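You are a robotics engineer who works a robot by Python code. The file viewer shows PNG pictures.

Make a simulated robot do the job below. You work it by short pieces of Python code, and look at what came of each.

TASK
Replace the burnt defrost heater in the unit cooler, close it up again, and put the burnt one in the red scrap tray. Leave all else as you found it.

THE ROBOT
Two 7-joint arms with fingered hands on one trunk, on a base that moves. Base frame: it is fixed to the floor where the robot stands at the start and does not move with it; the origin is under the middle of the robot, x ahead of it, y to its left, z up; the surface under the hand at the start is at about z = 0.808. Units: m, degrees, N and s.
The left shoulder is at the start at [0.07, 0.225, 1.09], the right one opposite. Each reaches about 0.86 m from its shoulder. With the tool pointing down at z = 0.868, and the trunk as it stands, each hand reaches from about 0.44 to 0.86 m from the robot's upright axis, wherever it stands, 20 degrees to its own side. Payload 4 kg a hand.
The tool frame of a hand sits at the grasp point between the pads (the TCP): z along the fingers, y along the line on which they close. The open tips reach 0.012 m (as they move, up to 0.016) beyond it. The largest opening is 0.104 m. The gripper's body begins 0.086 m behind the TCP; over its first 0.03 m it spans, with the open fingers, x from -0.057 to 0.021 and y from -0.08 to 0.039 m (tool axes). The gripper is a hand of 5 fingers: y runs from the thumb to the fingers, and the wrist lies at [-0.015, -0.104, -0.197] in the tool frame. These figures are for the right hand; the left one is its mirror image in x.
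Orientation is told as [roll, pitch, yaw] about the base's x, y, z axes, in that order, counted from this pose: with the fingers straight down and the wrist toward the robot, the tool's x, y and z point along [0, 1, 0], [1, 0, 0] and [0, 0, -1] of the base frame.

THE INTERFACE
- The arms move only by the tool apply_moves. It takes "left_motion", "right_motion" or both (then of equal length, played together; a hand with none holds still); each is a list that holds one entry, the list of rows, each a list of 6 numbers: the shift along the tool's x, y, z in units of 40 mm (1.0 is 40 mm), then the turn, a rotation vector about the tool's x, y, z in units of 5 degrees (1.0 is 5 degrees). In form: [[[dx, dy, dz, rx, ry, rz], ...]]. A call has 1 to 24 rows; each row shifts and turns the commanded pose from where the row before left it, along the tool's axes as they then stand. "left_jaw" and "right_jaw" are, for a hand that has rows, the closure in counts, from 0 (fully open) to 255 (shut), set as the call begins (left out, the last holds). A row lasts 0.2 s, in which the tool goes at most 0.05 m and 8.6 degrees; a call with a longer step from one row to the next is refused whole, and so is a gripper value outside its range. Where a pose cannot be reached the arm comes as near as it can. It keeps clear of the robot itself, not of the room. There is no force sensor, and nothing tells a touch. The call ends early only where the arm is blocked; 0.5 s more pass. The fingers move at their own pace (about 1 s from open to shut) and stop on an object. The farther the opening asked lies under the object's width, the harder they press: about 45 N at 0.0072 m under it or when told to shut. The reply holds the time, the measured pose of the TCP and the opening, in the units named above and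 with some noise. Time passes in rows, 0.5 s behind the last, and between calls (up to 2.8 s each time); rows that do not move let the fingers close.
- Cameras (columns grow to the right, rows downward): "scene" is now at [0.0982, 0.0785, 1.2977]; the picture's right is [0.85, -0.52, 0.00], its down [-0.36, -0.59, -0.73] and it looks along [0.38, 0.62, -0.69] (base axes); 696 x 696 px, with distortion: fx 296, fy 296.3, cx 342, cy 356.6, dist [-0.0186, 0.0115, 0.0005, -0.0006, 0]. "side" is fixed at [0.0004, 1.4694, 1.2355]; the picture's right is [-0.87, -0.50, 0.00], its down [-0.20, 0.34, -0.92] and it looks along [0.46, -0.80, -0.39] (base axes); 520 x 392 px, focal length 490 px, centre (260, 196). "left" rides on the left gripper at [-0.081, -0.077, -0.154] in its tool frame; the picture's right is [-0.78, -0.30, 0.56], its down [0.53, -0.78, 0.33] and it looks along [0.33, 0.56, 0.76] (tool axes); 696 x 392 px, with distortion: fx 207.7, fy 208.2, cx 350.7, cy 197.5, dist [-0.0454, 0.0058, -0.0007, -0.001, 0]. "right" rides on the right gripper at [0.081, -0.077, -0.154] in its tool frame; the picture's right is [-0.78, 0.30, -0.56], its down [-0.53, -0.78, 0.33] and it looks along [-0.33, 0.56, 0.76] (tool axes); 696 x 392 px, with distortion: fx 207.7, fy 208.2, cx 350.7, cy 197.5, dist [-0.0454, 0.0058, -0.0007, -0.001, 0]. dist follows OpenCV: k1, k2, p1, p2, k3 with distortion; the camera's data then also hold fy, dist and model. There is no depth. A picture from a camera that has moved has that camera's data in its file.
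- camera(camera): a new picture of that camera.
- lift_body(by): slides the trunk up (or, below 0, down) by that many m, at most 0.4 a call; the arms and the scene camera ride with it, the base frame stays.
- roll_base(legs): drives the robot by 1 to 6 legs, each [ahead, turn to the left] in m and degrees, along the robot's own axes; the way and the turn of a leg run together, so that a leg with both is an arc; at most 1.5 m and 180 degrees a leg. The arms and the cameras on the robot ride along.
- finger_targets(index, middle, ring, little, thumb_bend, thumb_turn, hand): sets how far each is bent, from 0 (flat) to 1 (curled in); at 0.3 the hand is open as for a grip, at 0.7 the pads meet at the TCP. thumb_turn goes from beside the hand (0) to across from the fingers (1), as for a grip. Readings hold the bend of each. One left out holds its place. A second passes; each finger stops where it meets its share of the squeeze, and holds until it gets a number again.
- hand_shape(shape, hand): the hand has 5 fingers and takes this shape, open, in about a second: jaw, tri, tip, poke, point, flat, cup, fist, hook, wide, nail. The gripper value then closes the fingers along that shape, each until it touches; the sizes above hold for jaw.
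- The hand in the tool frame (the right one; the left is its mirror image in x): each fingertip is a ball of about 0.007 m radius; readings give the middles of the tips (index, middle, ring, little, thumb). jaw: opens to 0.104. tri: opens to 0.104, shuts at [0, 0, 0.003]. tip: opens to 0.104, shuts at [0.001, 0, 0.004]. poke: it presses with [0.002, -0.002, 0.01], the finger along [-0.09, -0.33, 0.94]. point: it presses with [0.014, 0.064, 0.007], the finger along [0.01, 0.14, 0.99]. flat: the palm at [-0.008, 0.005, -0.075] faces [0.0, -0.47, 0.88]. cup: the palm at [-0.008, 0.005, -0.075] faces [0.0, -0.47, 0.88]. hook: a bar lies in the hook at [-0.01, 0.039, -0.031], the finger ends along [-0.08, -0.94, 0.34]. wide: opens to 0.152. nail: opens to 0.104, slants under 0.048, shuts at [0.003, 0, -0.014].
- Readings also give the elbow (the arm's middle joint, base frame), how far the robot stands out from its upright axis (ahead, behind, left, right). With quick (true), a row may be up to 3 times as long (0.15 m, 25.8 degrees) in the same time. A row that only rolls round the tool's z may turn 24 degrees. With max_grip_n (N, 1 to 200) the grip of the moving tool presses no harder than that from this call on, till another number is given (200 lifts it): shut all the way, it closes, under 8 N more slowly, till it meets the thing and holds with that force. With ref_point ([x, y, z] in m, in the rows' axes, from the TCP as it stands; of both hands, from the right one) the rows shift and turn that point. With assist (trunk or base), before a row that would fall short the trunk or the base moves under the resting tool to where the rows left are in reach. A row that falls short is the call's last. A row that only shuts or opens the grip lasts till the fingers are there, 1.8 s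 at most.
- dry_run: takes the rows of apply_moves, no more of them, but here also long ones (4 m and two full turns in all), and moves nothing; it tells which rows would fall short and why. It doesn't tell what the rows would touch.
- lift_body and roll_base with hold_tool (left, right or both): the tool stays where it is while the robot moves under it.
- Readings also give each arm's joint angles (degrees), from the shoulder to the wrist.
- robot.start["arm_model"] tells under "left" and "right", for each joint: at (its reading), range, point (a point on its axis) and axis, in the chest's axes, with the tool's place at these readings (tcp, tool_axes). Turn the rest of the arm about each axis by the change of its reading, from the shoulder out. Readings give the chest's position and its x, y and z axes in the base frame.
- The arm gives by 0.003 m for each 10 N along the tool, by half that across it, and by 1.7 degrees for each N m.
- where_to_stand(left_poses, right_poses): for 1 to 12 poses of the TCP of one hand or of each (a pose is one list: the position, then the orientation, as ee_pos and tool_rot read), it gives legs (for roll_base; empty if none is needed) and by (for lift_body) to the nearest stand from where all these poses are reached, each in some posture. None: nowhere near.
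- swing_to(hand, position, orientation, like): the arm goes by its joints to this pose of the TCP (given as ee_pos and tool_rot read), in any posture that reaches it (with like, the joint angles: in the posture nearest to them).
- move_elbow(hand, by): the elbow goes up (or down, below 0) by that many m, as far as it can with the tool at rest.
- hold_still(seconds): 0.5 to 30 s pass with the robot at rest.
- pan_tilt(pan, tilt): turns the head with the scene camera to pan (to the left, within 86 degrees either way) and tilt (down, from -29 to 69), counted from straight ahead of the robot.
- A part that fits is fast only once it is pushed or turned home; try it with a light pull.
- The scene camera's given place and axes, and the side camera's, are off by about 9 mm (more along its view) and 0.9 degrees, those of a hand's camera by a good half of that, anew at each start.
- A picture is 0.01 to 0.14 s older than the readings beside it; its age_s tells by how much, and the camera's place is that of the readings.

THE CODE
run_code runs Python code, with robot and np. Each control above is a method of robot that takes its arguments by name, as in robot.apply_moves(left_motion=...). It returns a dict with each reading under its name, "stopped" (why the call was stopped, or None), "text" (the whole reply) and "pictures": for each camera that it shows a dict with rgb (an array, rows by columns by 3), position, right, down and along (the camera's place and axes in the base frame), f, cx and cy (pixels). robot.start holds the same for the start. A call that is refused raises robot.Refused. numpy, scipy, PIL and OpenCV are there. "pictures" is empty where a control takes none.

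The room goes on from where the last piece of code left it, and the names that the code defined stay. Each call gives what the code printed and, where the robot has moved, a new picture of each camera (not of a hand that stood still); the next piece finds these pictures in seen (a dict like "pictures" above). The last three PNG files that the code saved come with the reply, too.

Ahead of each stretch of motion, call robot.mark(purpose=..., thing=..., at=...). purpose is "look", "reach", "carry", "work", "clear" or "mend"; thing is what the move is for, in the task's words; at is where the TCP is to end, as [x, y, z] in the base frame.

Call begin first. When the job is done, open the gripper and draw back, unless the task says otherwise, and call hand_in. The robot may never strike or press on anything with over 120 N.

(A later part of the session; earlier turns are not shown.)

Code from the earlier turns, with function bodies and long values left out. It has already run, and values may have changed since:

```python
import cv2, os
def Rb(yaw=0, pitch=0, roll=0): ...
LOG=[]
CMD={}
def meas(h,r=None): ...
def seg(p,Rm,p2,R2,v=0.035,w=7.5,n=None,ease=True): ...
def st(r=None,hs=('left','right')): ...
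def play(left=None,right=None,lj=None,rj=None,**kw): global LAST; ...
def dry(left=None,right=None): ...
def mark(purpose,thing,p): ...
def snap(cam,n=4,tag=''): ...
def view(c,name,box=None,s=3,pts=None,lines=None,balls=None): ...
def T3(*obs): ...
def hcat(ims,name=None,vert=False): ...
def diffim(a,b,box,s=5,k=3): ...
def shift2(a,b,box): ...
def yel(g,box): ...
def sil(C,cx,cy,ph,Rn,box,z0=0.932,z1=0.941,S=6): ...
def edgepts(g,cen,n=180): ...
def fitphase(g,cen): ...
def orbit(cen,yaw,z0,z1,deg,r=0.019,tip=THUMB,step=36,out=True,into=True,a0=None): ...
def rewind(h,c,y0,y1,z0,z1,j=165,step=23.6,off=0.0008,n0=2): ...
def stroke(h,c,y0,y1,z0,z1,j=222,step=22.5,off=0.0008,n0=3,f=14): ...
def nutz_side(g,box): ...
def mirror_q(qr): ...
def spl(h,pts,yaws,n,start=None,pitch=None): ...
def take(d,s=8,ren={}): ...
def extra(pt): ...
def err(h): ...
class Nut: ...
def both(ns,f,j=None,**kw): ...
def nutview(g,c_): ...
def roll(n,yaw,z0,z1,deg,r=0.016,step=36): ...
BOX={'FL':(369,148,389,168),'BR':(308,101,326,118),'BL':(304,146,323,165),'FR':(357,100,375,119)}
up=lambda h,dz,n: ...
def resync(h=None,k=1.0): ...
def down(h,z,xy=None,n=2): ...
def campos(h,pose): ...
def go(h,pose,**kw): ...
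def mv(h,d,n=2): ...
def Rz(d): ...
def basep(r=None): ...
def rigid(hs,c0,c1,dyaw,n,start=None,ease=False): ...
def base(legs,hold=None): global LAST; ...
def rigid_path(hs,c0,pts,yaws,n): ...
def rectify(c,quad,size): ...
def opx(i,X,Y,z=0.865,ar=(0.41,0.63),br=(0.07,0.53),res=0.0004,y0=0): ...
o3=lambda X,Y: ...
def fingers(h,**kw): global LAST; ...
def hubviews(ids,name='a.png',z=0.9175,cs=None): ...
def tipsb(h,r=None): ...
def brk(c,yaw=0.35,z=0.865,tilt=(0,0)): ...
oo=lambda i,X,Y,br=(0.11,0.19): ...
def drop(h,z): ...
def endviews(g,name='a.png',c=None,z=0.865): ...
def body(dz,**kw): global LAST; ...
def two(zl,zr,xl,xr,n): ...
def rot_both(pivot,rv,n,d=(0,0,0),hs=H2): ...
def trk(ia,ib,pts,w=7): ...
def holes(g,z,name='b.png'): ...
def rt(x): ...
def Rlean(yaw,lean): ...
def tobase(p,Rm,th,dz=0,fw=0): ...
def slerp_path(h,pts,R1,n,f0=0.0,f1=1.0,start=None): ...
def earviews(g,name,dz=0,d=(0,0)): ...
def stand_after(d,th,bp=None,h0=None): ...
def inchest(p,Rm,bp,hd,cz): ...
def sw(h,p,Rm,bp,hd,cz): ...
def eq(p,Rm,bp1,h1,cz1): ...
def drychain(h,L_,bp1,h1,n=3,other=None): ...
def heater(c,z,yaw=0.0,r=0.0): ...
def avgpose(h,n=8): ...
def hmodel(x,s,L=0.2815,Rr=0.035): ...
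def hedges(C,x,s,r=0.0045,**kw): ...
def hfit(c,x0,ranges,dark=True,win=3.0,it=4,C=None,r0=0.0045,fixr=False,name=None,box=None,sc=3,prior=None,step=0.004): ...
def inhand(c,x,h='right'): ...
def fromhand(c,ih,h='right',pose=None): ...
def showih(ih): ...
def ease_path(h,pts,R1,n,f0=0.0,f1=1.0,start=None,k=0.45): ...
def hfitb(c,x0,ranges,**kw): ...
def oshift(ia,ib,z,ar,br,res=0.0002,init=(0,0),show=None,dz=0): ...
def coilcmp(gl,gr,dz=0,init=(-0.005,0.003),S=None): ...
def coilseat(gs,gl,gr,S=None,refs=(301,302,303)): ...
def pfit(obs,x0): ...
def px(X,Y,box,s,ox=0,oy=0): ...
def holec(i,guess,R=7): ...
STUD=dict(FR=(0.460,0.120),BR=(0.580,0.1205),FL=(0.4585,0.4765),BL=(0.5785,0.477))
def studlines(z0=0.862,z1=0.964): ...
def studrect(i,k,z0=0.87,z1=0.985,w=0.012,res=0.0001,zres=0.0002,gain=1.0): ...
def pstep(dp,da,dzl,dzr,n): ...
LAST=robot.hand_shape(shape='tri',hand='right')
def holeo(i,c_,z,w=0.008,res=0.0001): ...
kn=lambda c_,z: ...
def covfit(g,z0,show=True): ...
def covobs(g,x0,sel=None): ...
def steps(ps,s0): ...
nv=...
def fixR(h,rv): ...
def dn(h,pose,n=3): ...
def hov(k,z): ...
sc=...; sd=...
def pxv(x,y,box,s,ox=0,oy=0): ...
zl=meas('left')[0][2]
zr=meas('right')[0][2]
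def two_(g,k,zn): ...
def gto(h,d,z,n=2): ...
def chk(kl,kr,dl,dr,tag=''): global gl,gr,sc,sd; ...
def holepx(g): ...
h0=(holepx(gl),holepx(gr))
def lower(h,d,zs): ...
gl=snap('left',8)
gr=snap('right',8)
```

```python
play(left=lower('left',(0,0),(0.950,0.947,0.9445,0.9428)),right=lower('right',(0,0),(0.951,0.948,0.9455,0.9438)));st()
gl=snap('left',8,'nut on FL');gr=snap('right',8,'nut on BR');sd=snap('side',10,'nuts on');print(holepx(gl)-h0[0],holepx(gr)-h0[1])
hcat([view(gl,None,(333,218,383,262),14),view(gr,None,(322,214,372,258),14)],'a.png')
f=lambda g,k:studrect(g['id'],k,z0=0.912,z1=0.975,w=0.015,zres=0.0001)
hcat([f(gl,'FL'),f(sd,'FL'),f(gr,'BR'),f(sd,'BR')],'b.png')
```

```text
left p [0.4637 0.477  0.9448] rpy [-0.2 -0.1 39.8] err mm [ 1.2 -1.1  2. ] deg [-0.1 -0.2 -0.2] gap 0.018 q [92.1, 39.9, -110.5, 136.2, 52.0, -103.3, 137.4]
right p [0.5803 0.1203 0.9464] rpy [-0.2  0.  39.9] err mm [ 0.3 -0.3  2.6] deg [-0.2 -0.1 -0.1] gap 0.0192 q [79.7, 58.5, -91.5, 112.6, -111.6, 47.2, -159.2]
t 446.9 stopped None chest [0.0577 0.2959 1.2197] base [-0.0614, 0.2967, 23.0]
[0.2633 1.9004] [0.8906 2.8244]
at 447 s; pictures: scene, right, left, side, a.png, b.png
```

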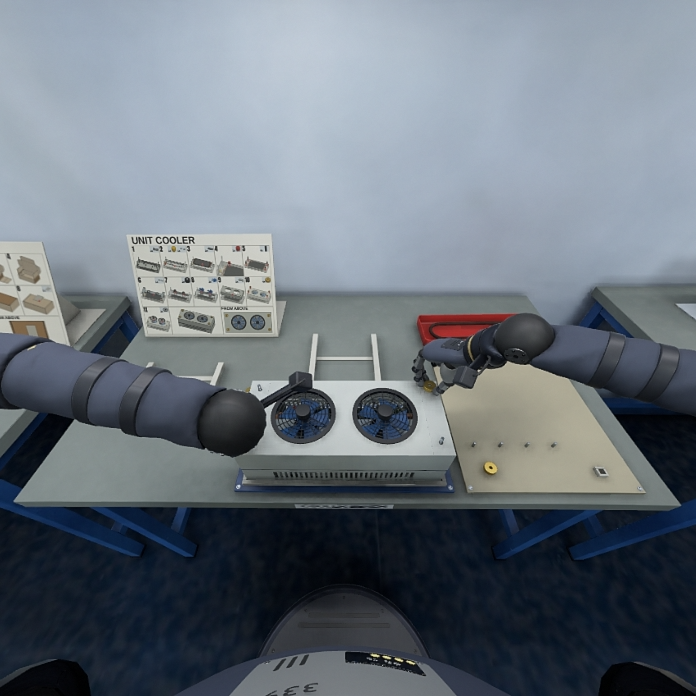

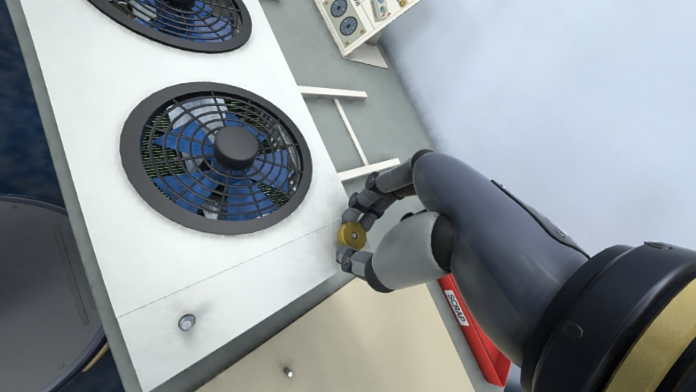

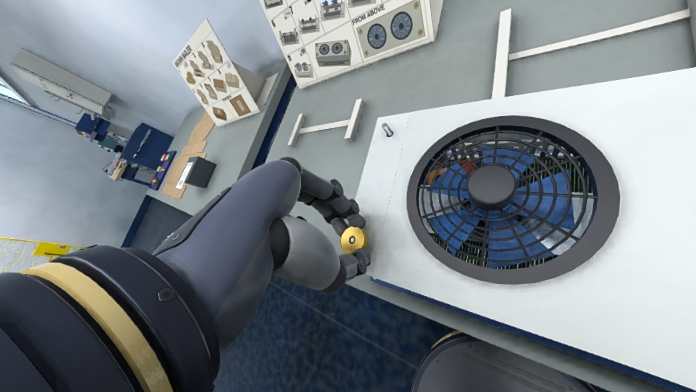

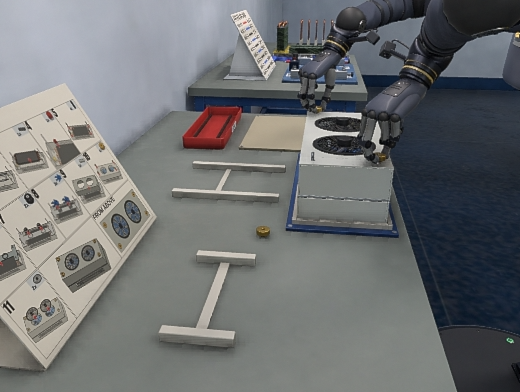

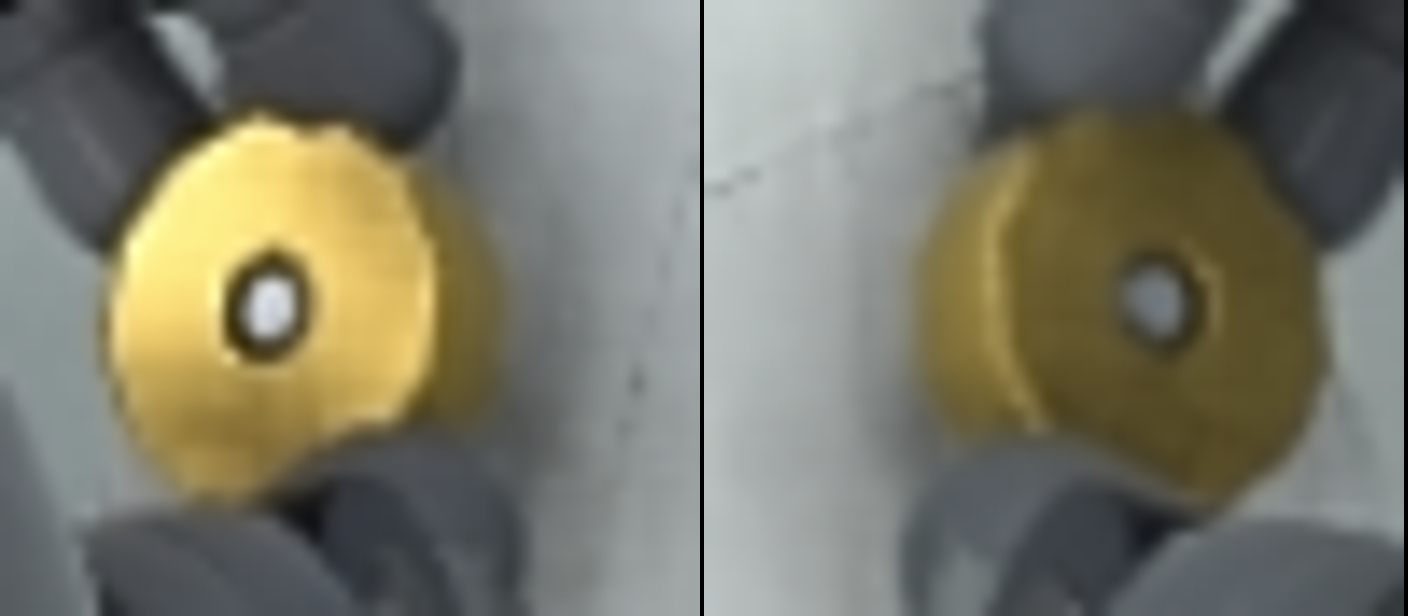

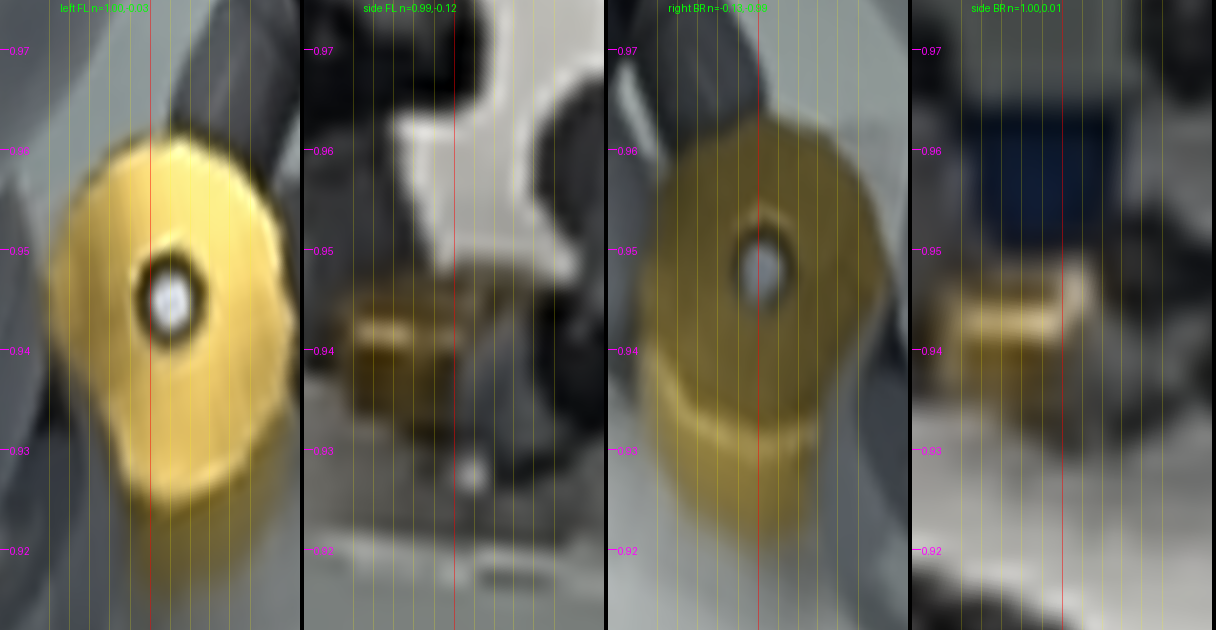

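```python
def about(h,c,y0,y1,z0,z1,step=23.5,shrink=0.5):
    p,Rm=CMD[h];o=p[:2]-np.array(c[:2]);n=int(np.ceil(abs(y1-y0)/step-1e-6));ps=[]
    for t in np.arange(1,n+1)/n:
        a=np.radians((y1-y0)*t);M=np.array([[np.cos(a),-np.sin(a)],[np.sin(a),np.cos(a)]])
        ps.append((np.r_[np.array(c[:2])+M@o*(1-shrink*t),z0+(z1-z0)*t],Rb(y0+(y1-y0)*t)))
    return ps
cL=np.array([0.4602,0.4772,0.941]);cR=np.array([0.5802,0.1203,0.941])
l1=about('left',cL,40,-120,0.9428,0.9422);r1=about('right',cR,40,-120,0.9438,0.9430)
mark('work','back right and front left cover nuts',cR)
g0=(gl,gr)
play(left=l1,right=r1);st()
gl=snap('left',8,'FL started');gr=snap('right',8,'BR started');sd=snap('side',10,'nuts started')
hcat([hcat([nv(g0[0],cL,0.945,w=0.017,res=0.00007),nv(gl,cL,0.945,w=0.017,res=0.00007)]),hcat([nv(g0[1],cR,0.945,w=0.017,res=0.00007),nv(gr,cR,0.945,w=0.017,res=0.00007)])],'a.png',vert=True)
```

```text
left p [0.46   0.477  0.9436] rpy [  -0.1   -0.5 -119.9] err mm [0.7 0.6 1.4] deg [-0.4  0.3  0.1] gap 0.0184 q [96.3, 55.2, -111.7, 108.6, 127.2, -63.2, -82.3]
right p [0.5813 0.1209 0.9451] rpy [   0.3   -0.5 -120.4] err mm [0.9 0.7 2.1] deg [-0.6 -0.  -0.4] gap 0.0202 q [96.6, 19.1, -113.9, 79.6, -81.0, 107.4, -1.9]
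t 449.3 stopped None chest [0.0598 0.298  1.2145] base [-0.0614, 0.2967, 23.0]
at 449 s; pictures: scene, right, left, side, a.png
```

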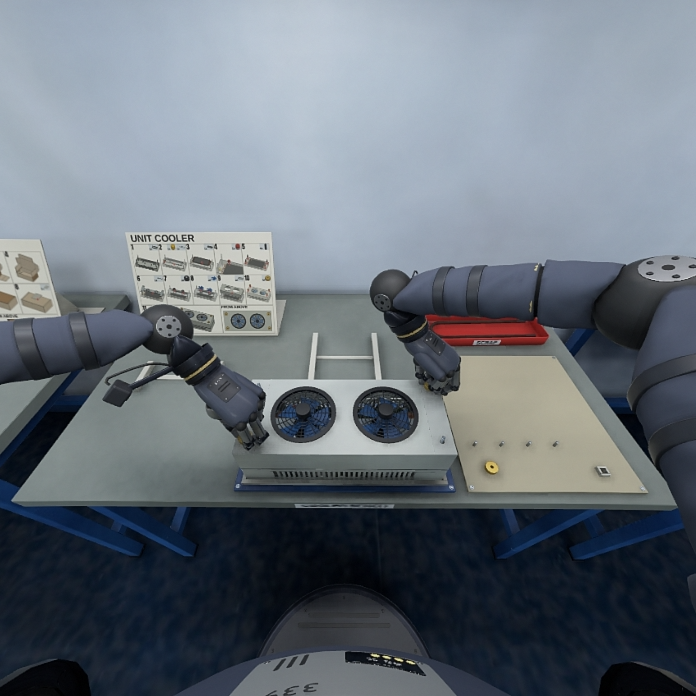

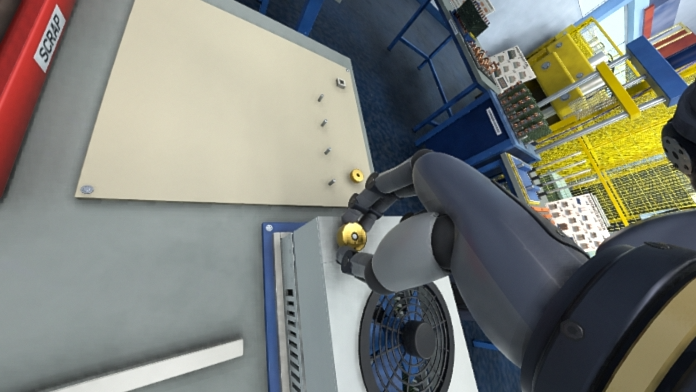

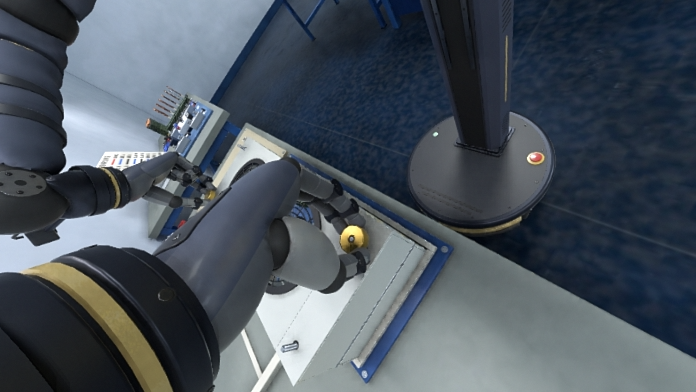

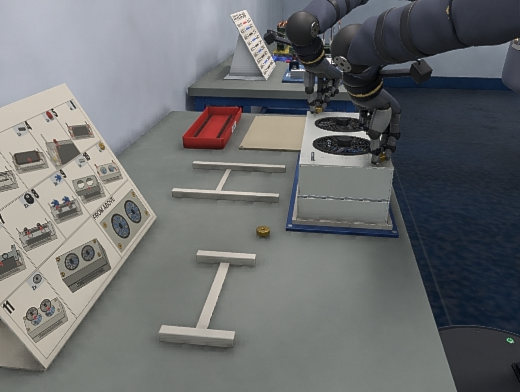

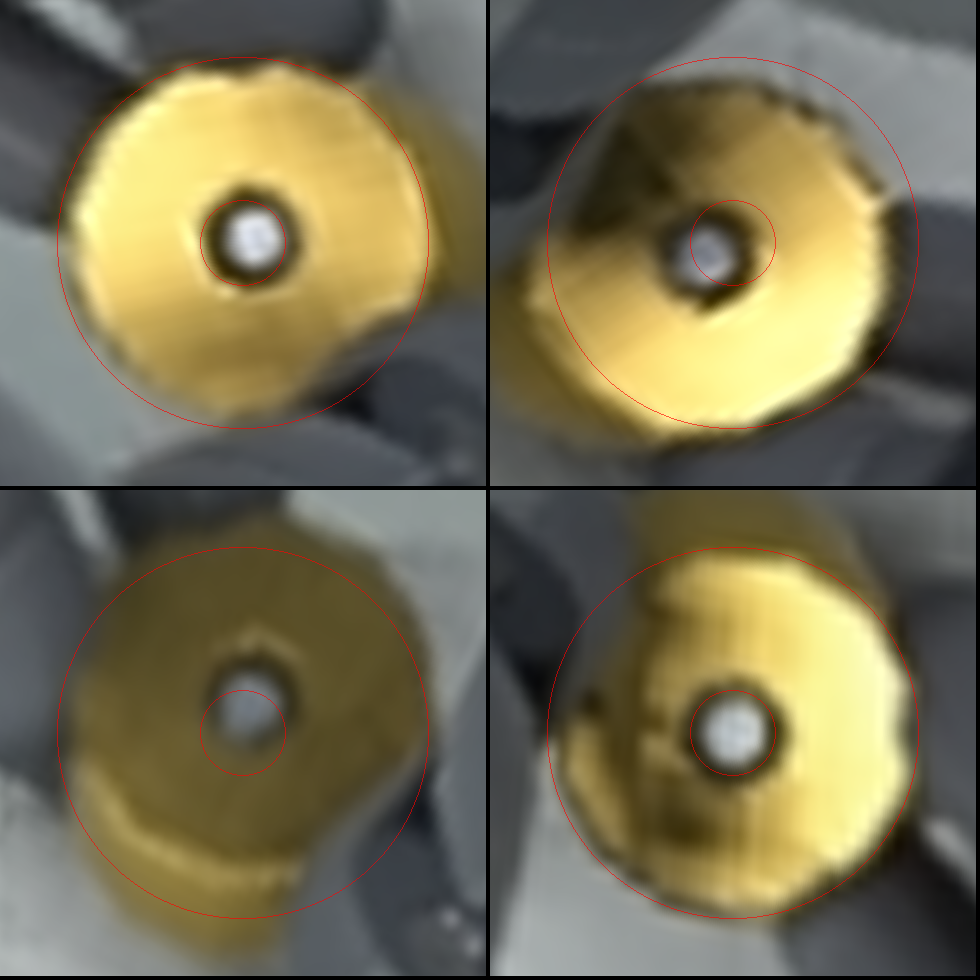

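```python
NL=Nut('left',(0.4598,0.4776,0.941),(0.0003,0.0003,0.0005),(0.0003,0.0003,0.0005));NR=Nut('right',(0.5808,0.1204,0.941),(0.0005,0.0004,0.0008),(0.0005,0.0004,0.0008));ns=[NR,NL]
both(ns,lambda n:[n.pose(-120,0.9445,0)]*2,j=155)
for n in ns: n.e0=n.e1=(err(n.h)*0.6+n.e0*0.4)
sd1=snap('side',10,'before rolling');gl1=snap('left',8);gr1=snap('right',8)
print([nutz_side(sd1,BOX[k]) for k in('FL','BR')],LAST['left_fingertips'][4],LAST['right_fingertips'][4])
r=dry(**{n.h:roll(n,-120,0.9443,0.9425,-990,r=0.0128,step=45) for n in ns})
if 'every row' in r['text'] and min(LAST['left_finger_gap'],LAST['right_finger_gap'])>0.036:
    both(ns,lambda n:roll(n,-120,0.9443,0.9425,-990,r=0.0128,step=45))
    sd2=snap('side',10,'rolled 1');gl2=snap('left',8);gr2=snap('right',8)
    print([nutz_side(sd2,BOX[k]) for k in('FL','BR')],shift2(sd1,sd2,(303,148,340,172)))
    hcat([hcat([nv(g,NL.c,0.945,w=0.017,res=0.00007) for g in(gl1,gl2)]),hcat([nv(g,NR.c,0.945,w=0.017,res=0.00007) for g in(gr1,gr2)])],'a.png',vert=True)
    hcat([view(g,None,(300,90,410,175),7) for g in(sd1,sd2)],'b.png')
```

```text
right off nut [ 0.3 -0.7] z 0.9432 err [ 0.8 -0.3 -0.5] gap 0.0283 | left off nut [ 0.1 -0.6] z 0.9432 err [ 0.4 -0.3 -0.8] gap 0.0263 | t 450.1
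[157.3, 109.09] [-0.0002, -0.0229, 0.0033] [0.0001, -0.0221, 0.0034]
every row is in reach
left fingertips at the last pose, as now bent (base frame): [[0.227, 0.595, 0.939], [0.244, 0.592, 0.939], [0.265, 0.621, 1.006], [0.276, 0.619, 1.011], [0.242, 0.645, 0.94]]
right fingertips at the last pose, as now bent (base frame): [[0.494, 0.311, 0.938], [0.478, 0.312, 0.938], [0.465, 0.345, 1.005], [0.453, 0.347, 1.01], [0.492, 0.363, 0.939]]
at 450 s; pictures: scene, right, left, side
```

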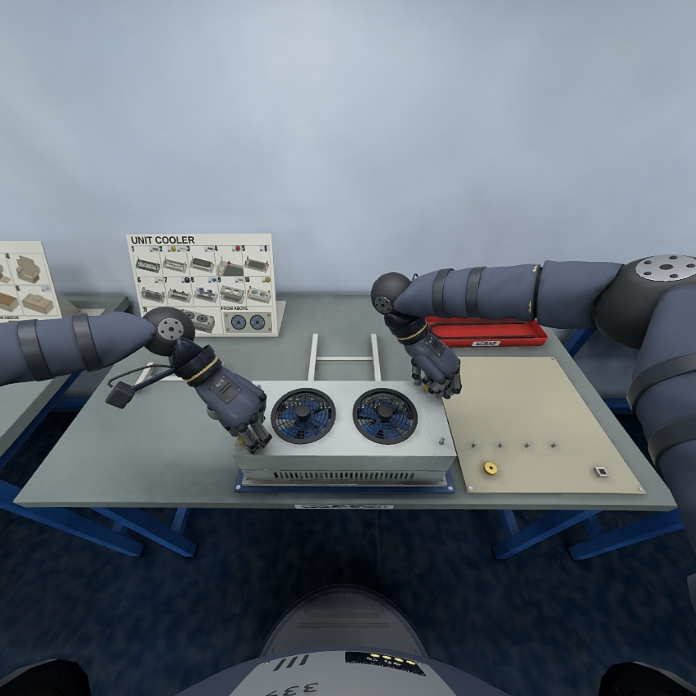

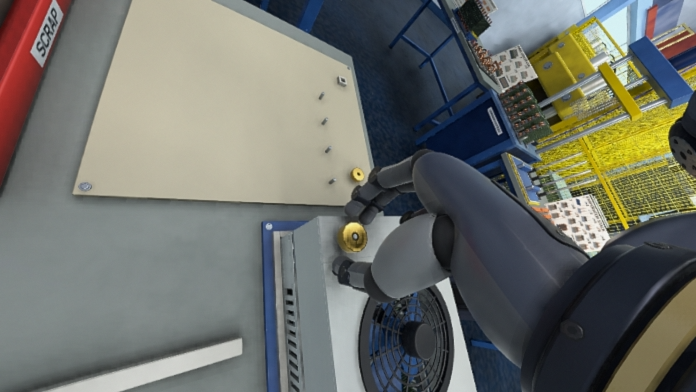

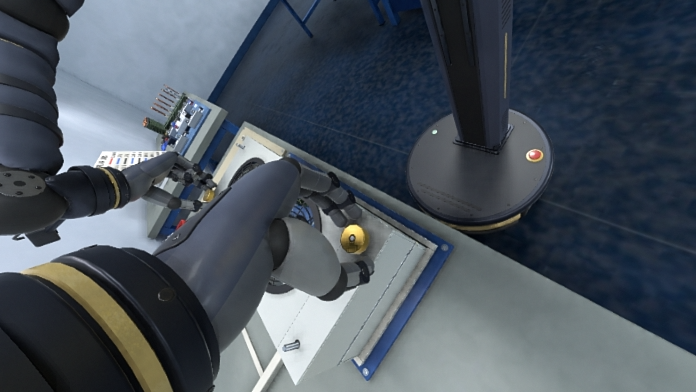

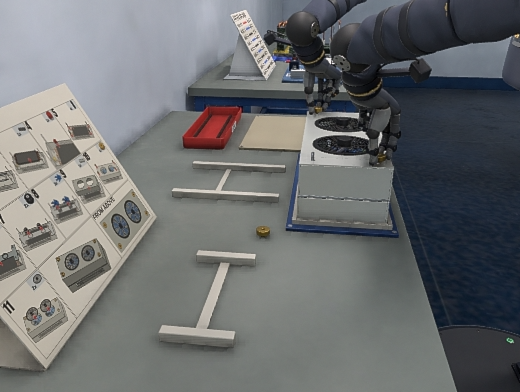

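```python
TB155={h:np.mean([LOG[i]['r'][h+'_fingertips'][4] for i in ids],0) for h,ids in(('left',(94,97,100,103,111,114,118)),('right',(95,98,101,104,112,77,79)))};print(TB155)
def roll(n,yaw,z0,z1,deg,r=0.0128,step=45):
    e=n.e(yaw)
    ps=orbit(n.c,yaw,z0,z1,deg+step*np.sign(deg),r=r,tip=TB155[n.h],step=step)
    return [(p-e,Rm) for p,Rm in ps]+[n.pose(yaw,z1,0)]
for n in ns: n.e0=n.e1=np.array([0.0005,0.0,0.0])
sd1=snap('side',10,'before rolling');gl1=snap('left',8);gr1=snap('right',8)
print([nutz_side(sd1,BOX[k]) for k in('FL','BR')])
both(ns,lambda n:roll(n,-120,0.9440,0.9424,-990))
sd2=snap('side',10,'rolled 1');gl2=snap('left',8);gr2=snap('right',8)
print([nutz_side(sd2,BOX[k]) for k in('FL','BR')],shift2(sd1,sd2,(303,148,340,172)))
hcat([hcat([nv(g,NL.c,0.945,w=0.017,res=0.00007) for g in(gl1,gl2)]),hcat([nv(g,NR.c,0.945,w=0.017,res=0.00007) for g in(gr1,gr2)])],'a.png',vert=True)
hcat([view(g,None,(300,90,410,175),7) for g in(sd1,sd2)],'b.png')
```

```text
{'left': array([-0.0004, -0.028 ,  0.0031]), 'right': array([-0.0002, -0.028 ,  0.0031])}
[157.28, 109.06]
right off nut [ 1.8 -1.3] z 0.9421 err [ 2.3 -1.3 -0.3] gap 0.0402 | left off nut [0.9 0. ] z 0.9405 err [ 1.4  0.  -1.9] gap 0.041 | t 456.2
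[158.66, 109.96] [0.53 0.11]
at 456 s; pictures: scene, right, left, side, a.png, b.png
```

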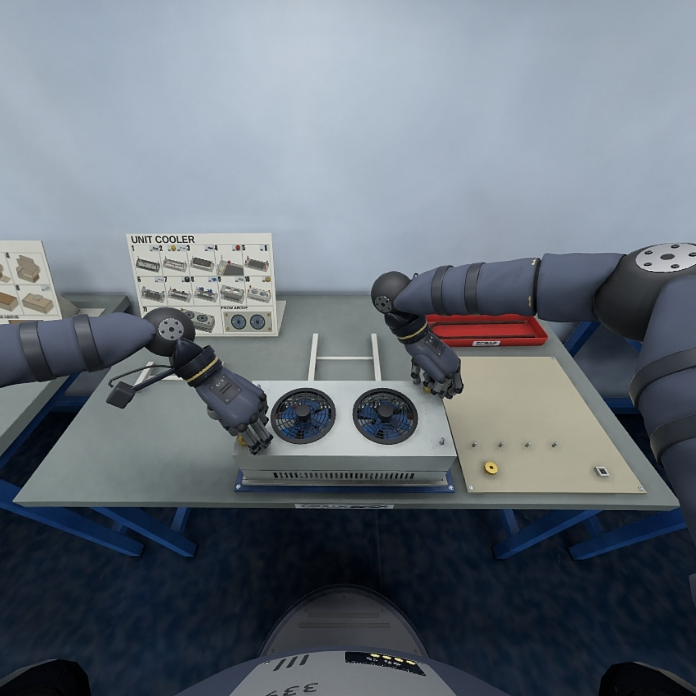

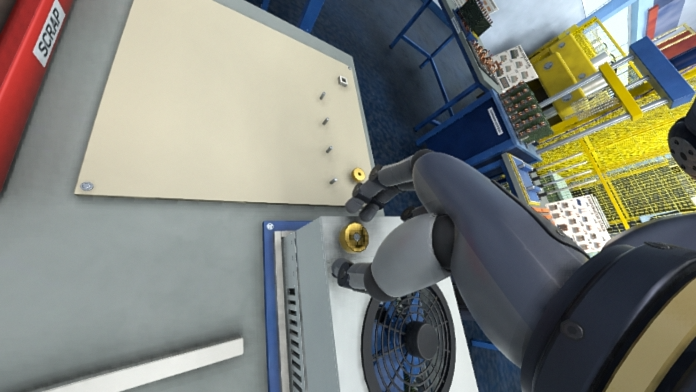

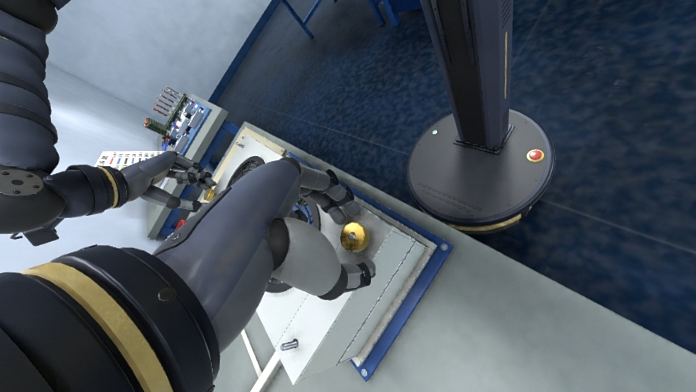

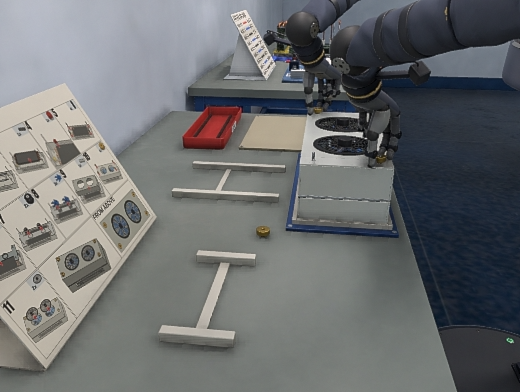

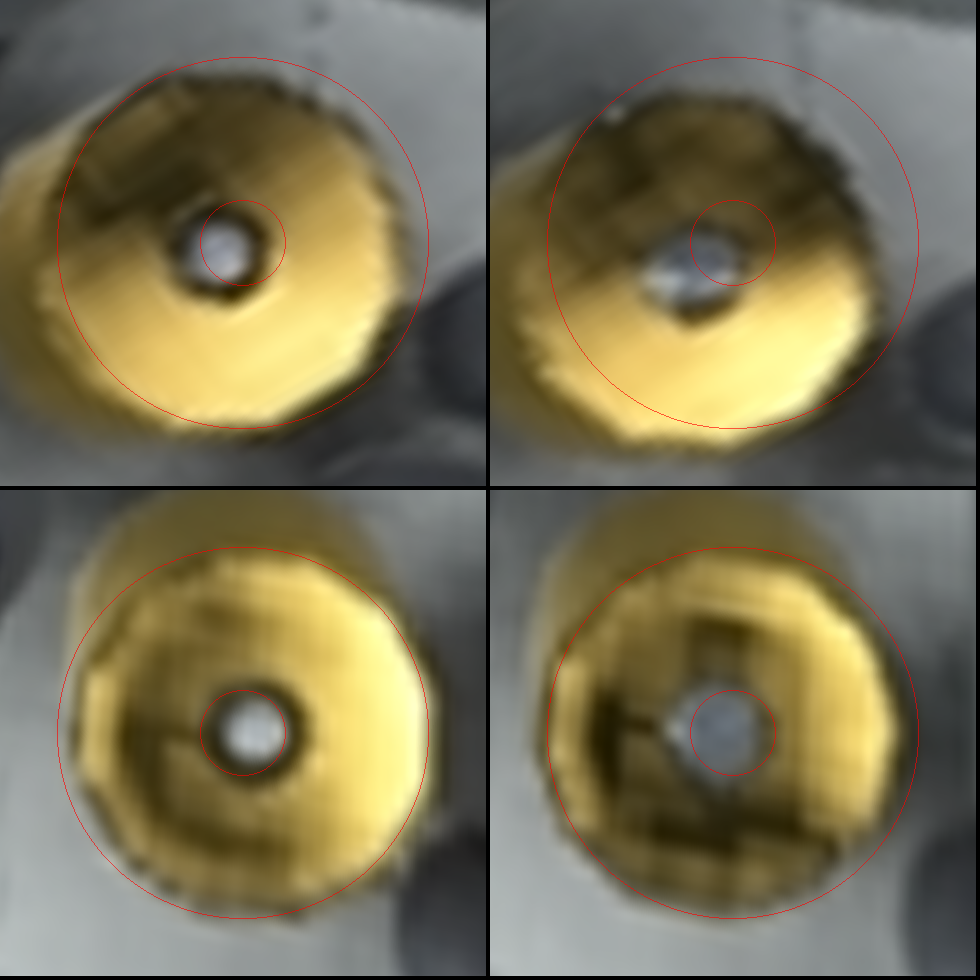

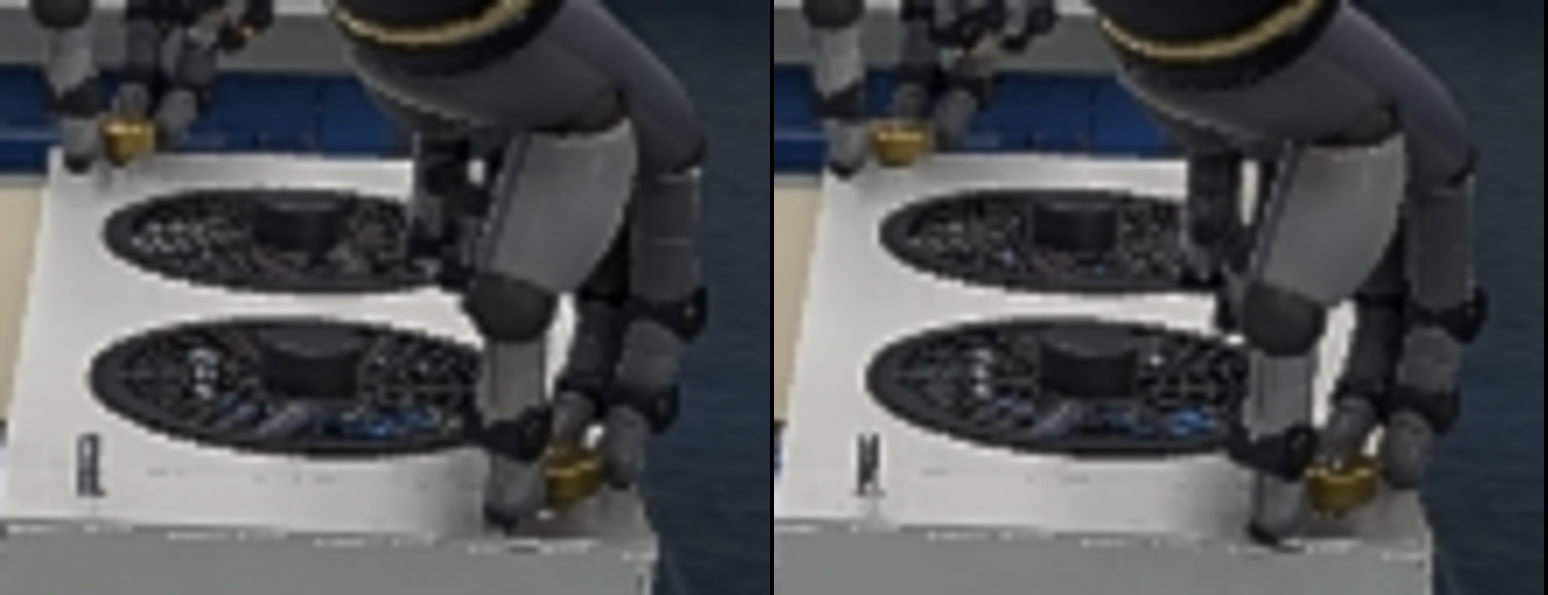

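```python
NL.c[:2]=(0.4587,0.4783);NR.c[:2]=(0.5794,0.1206)
NL.e0=NL.e1=np.array([0.001,0,-0.001]);NR.e0=NR.e1=np.array([0.0014,-0.0006,0.0])
both(ns,lambda n:roll(n,-120,0.9421,0.9408,-765))
sd3=snap('side',12,'rolled 2');gl3=snap('left',8);gr3=snap('right',8)
print([nutz_side(sd3,BOX[k]) for k in('FL','BR')],shift2(sd1,sd3,(303,148,340,172)),shift2(LOG[5],sd3,(322,135,362,158)))
hcat([hcat([nv(g,NL.c,0.941,w=0.017,res=0.00007) for g in(gl2,gl3)]),hcat([nv(g,NR.c,0.941,w=0.017,res=0.00007) for g in(gr2,gr3)])],'a.png',vert=True)
hcat([hcat([view(g,None,(362,142,396,172),14) for g in(sd2,sd3,LOG[5])]),hcat([view(g,None,(300,94,334,124),14) for g in(sd2,sd3,LOG[5])])],'b.png',vert=True)
```

```text
right off nut [-0.3  2.2] z 0.9404 err [ 1.1  1.6 -0.4] gap 0.0445 | left off nut [-0.4  4. ] z 0.9407 err [ 0.6  4.  -1.1] gap 0.0426 | t 460.5
[159.62, 110.49] [0.42 0.06] [ 0.29 -0.11]
at 460 s; pictures: scene, right, left, side, a.png, b.png
```

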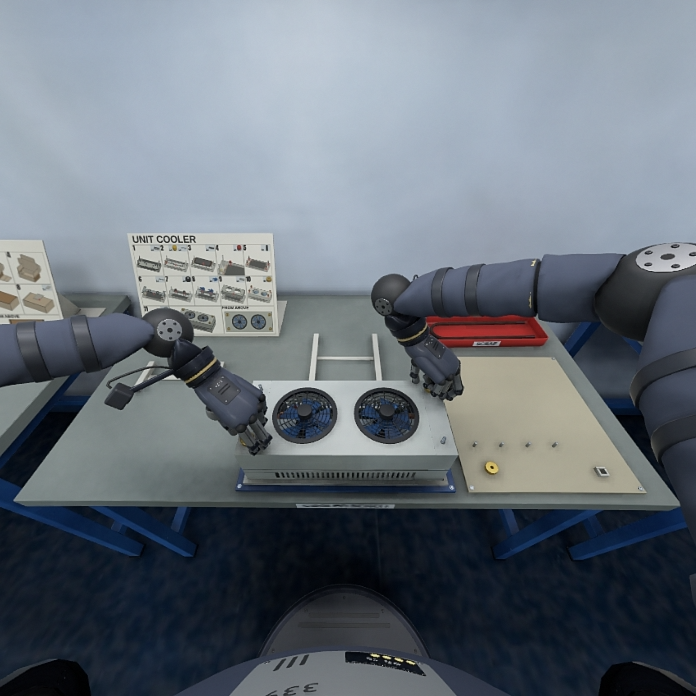

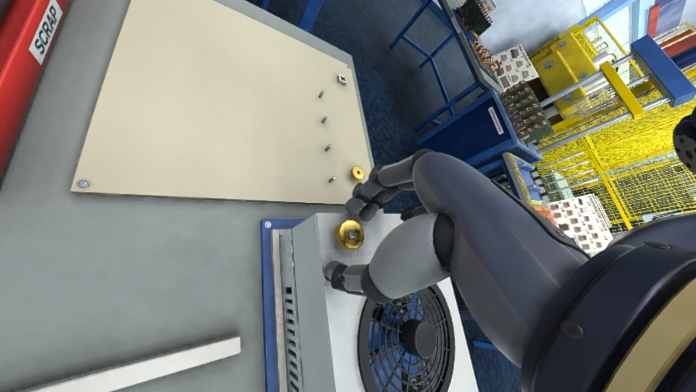

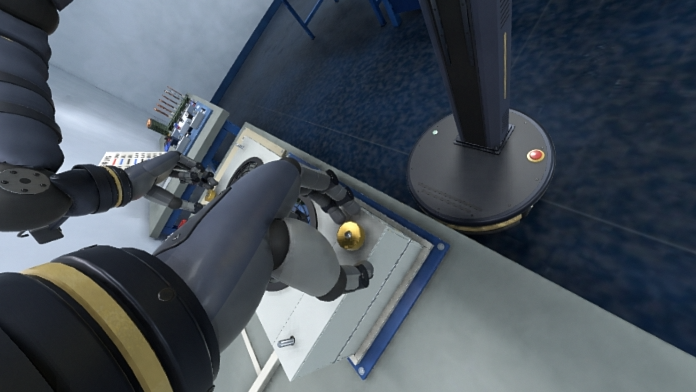

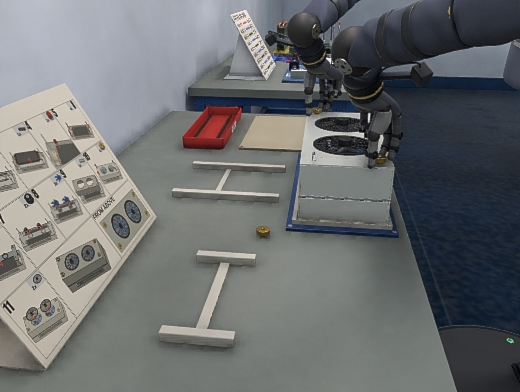

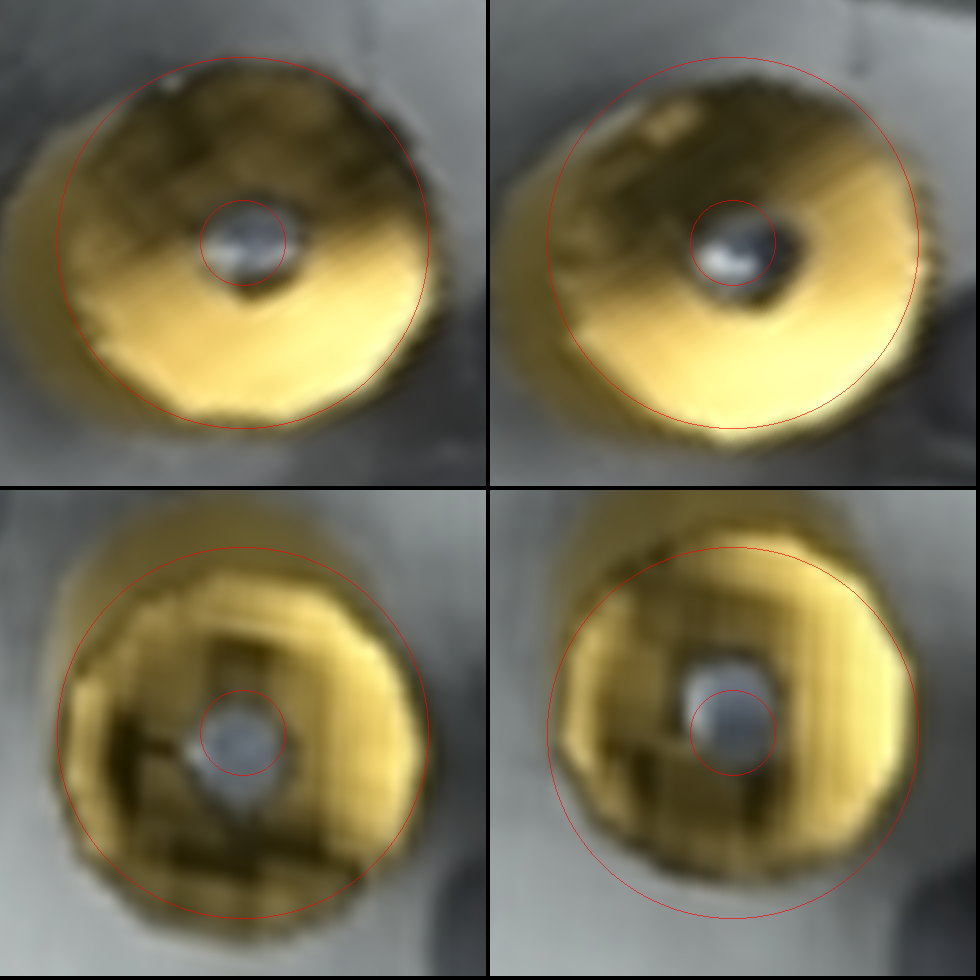

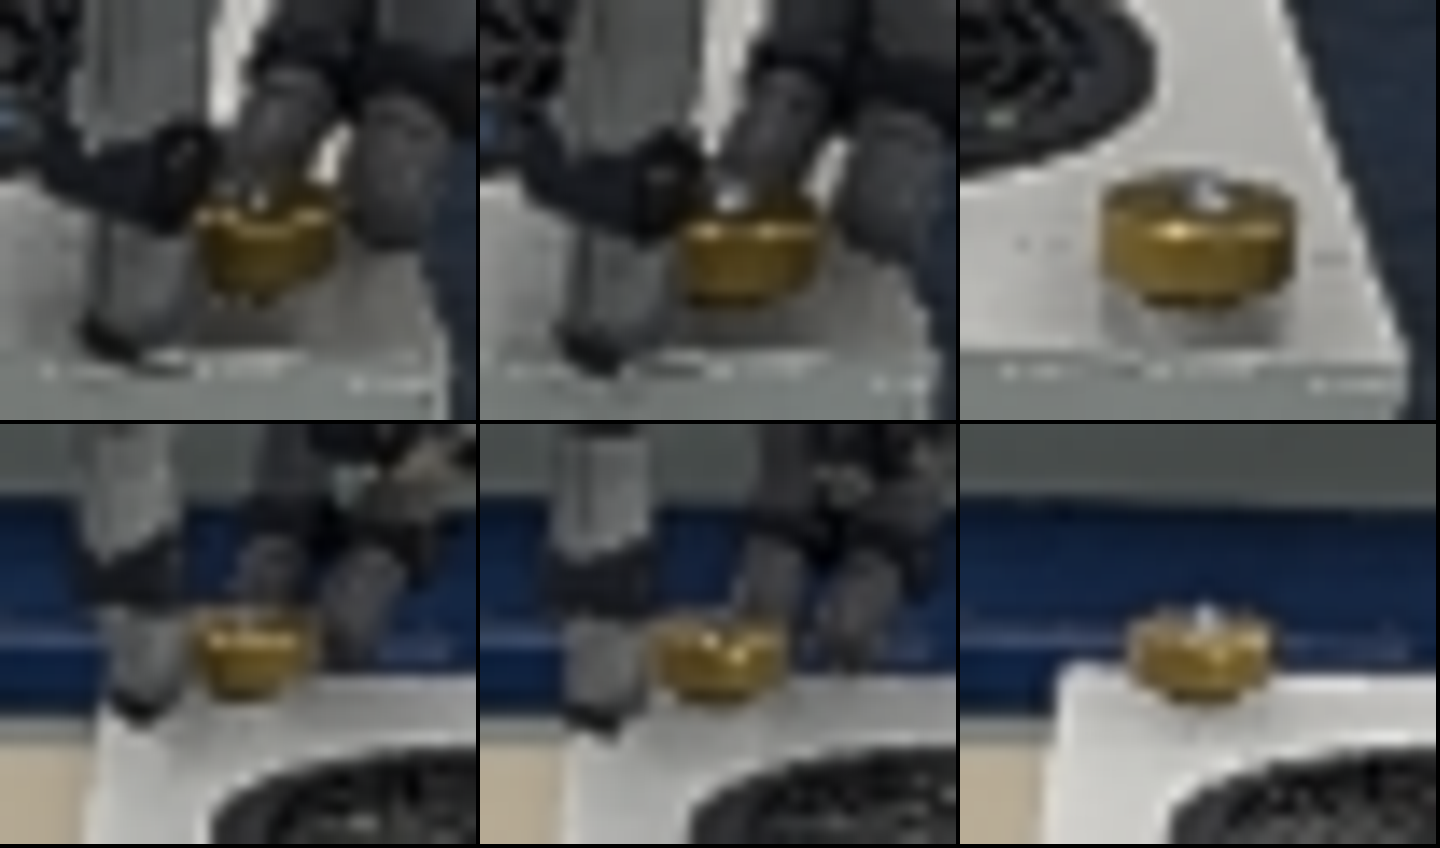

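```python
NL.c[:2]=(0.4580,0.4775);NR.c[:2]=(0.5803,0.1205)
NL.e0=NL.e1=np.array([0.0006,0.002,-0.0005]);NR.e0=NR.e1=np.array([0.001,0.0007,0.0])
both(ns,lambda n:[n.pose(-120,0.9403)]*5,j=228,max_grip_n=14)
gl4=snap('left',10);gr4=snap('right',10);ft0={h:np.array(LAST[h+'_fingertips']) for h in CMD}
for n in ns: n.e0=n.e1=n.e0*0.6
both(ns,lambda n:n.turn(-120,-195,0.9403,0.9401,step=15))
gl5=snap('left',10);gr5=snap('right',10);sd4=snap('side',12,'tightened');st()
for h in CMD: print(h,((np.array(LAST[h+'_fingertips'])-ft0[h])[[0,1,4]]*1000).round(1).tolist())
hcat([hcat([view(g,None,(330,215,385,265),12) for g in(gl4,gl5)]),hcat([view(g,None,(322,212,377,262),12) for g in(gr4,gr5)])],'a.png',vert=True)
```

```text
right off nut [1.6 0. ] z 0.94 err [ 2.2  0.  -0.3] gap 0.0219 | left off nut [ 2.2 -1.3] z 0.9407 err [ 2.4 -0.  -0.1] gap 0.0185 | t 462.0
right off nut [ 1.1 -0.9] z 0.9399 err [ 0.9 -0.2 -0.2] gap 0.0208 | left off nut [ 2.1 -1.4] z 0.9406 err [ 1.7 -0.   0.2] gap 0.0175 | t 463.5
left p [0.4601 0.4761 0.9406] rpy [ -0.4   0.  165. ] err mm [ 1.7 -0.   0.2] deg [ 0.4 -0.1  0. ] gap 0.0175 q [95.3, 33.4, -111.7, 99.3, 118.7, -96.3, -133.6]
right p [0.5814 0.1196 0.9399] rpy [  0.1  -0.1 165.1] err mm [ 0.9 -0.2 -0.2] deg [-0.1  0.1  0.1] gap 0.0208 q [92.9, 25.5, -112.6, 63.8, -49.5, 96.8, 48.3]
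t 463.5 stopped None chest [0.0583 0.2971 1.2198] base [-0.0614, 0.2967, 23.0]
left [[0.2, 0.2, -0.4], [0.0, 0.0, 0.0], [-1.7, -0.7, 0.9]]
right [[0.1, -0.3, 0.6], [-1.2, 0.8, 1.5], [-2.8, 0.4, -0.7]]
at 464 s; pictures: scene, right, left, side, a.png
```

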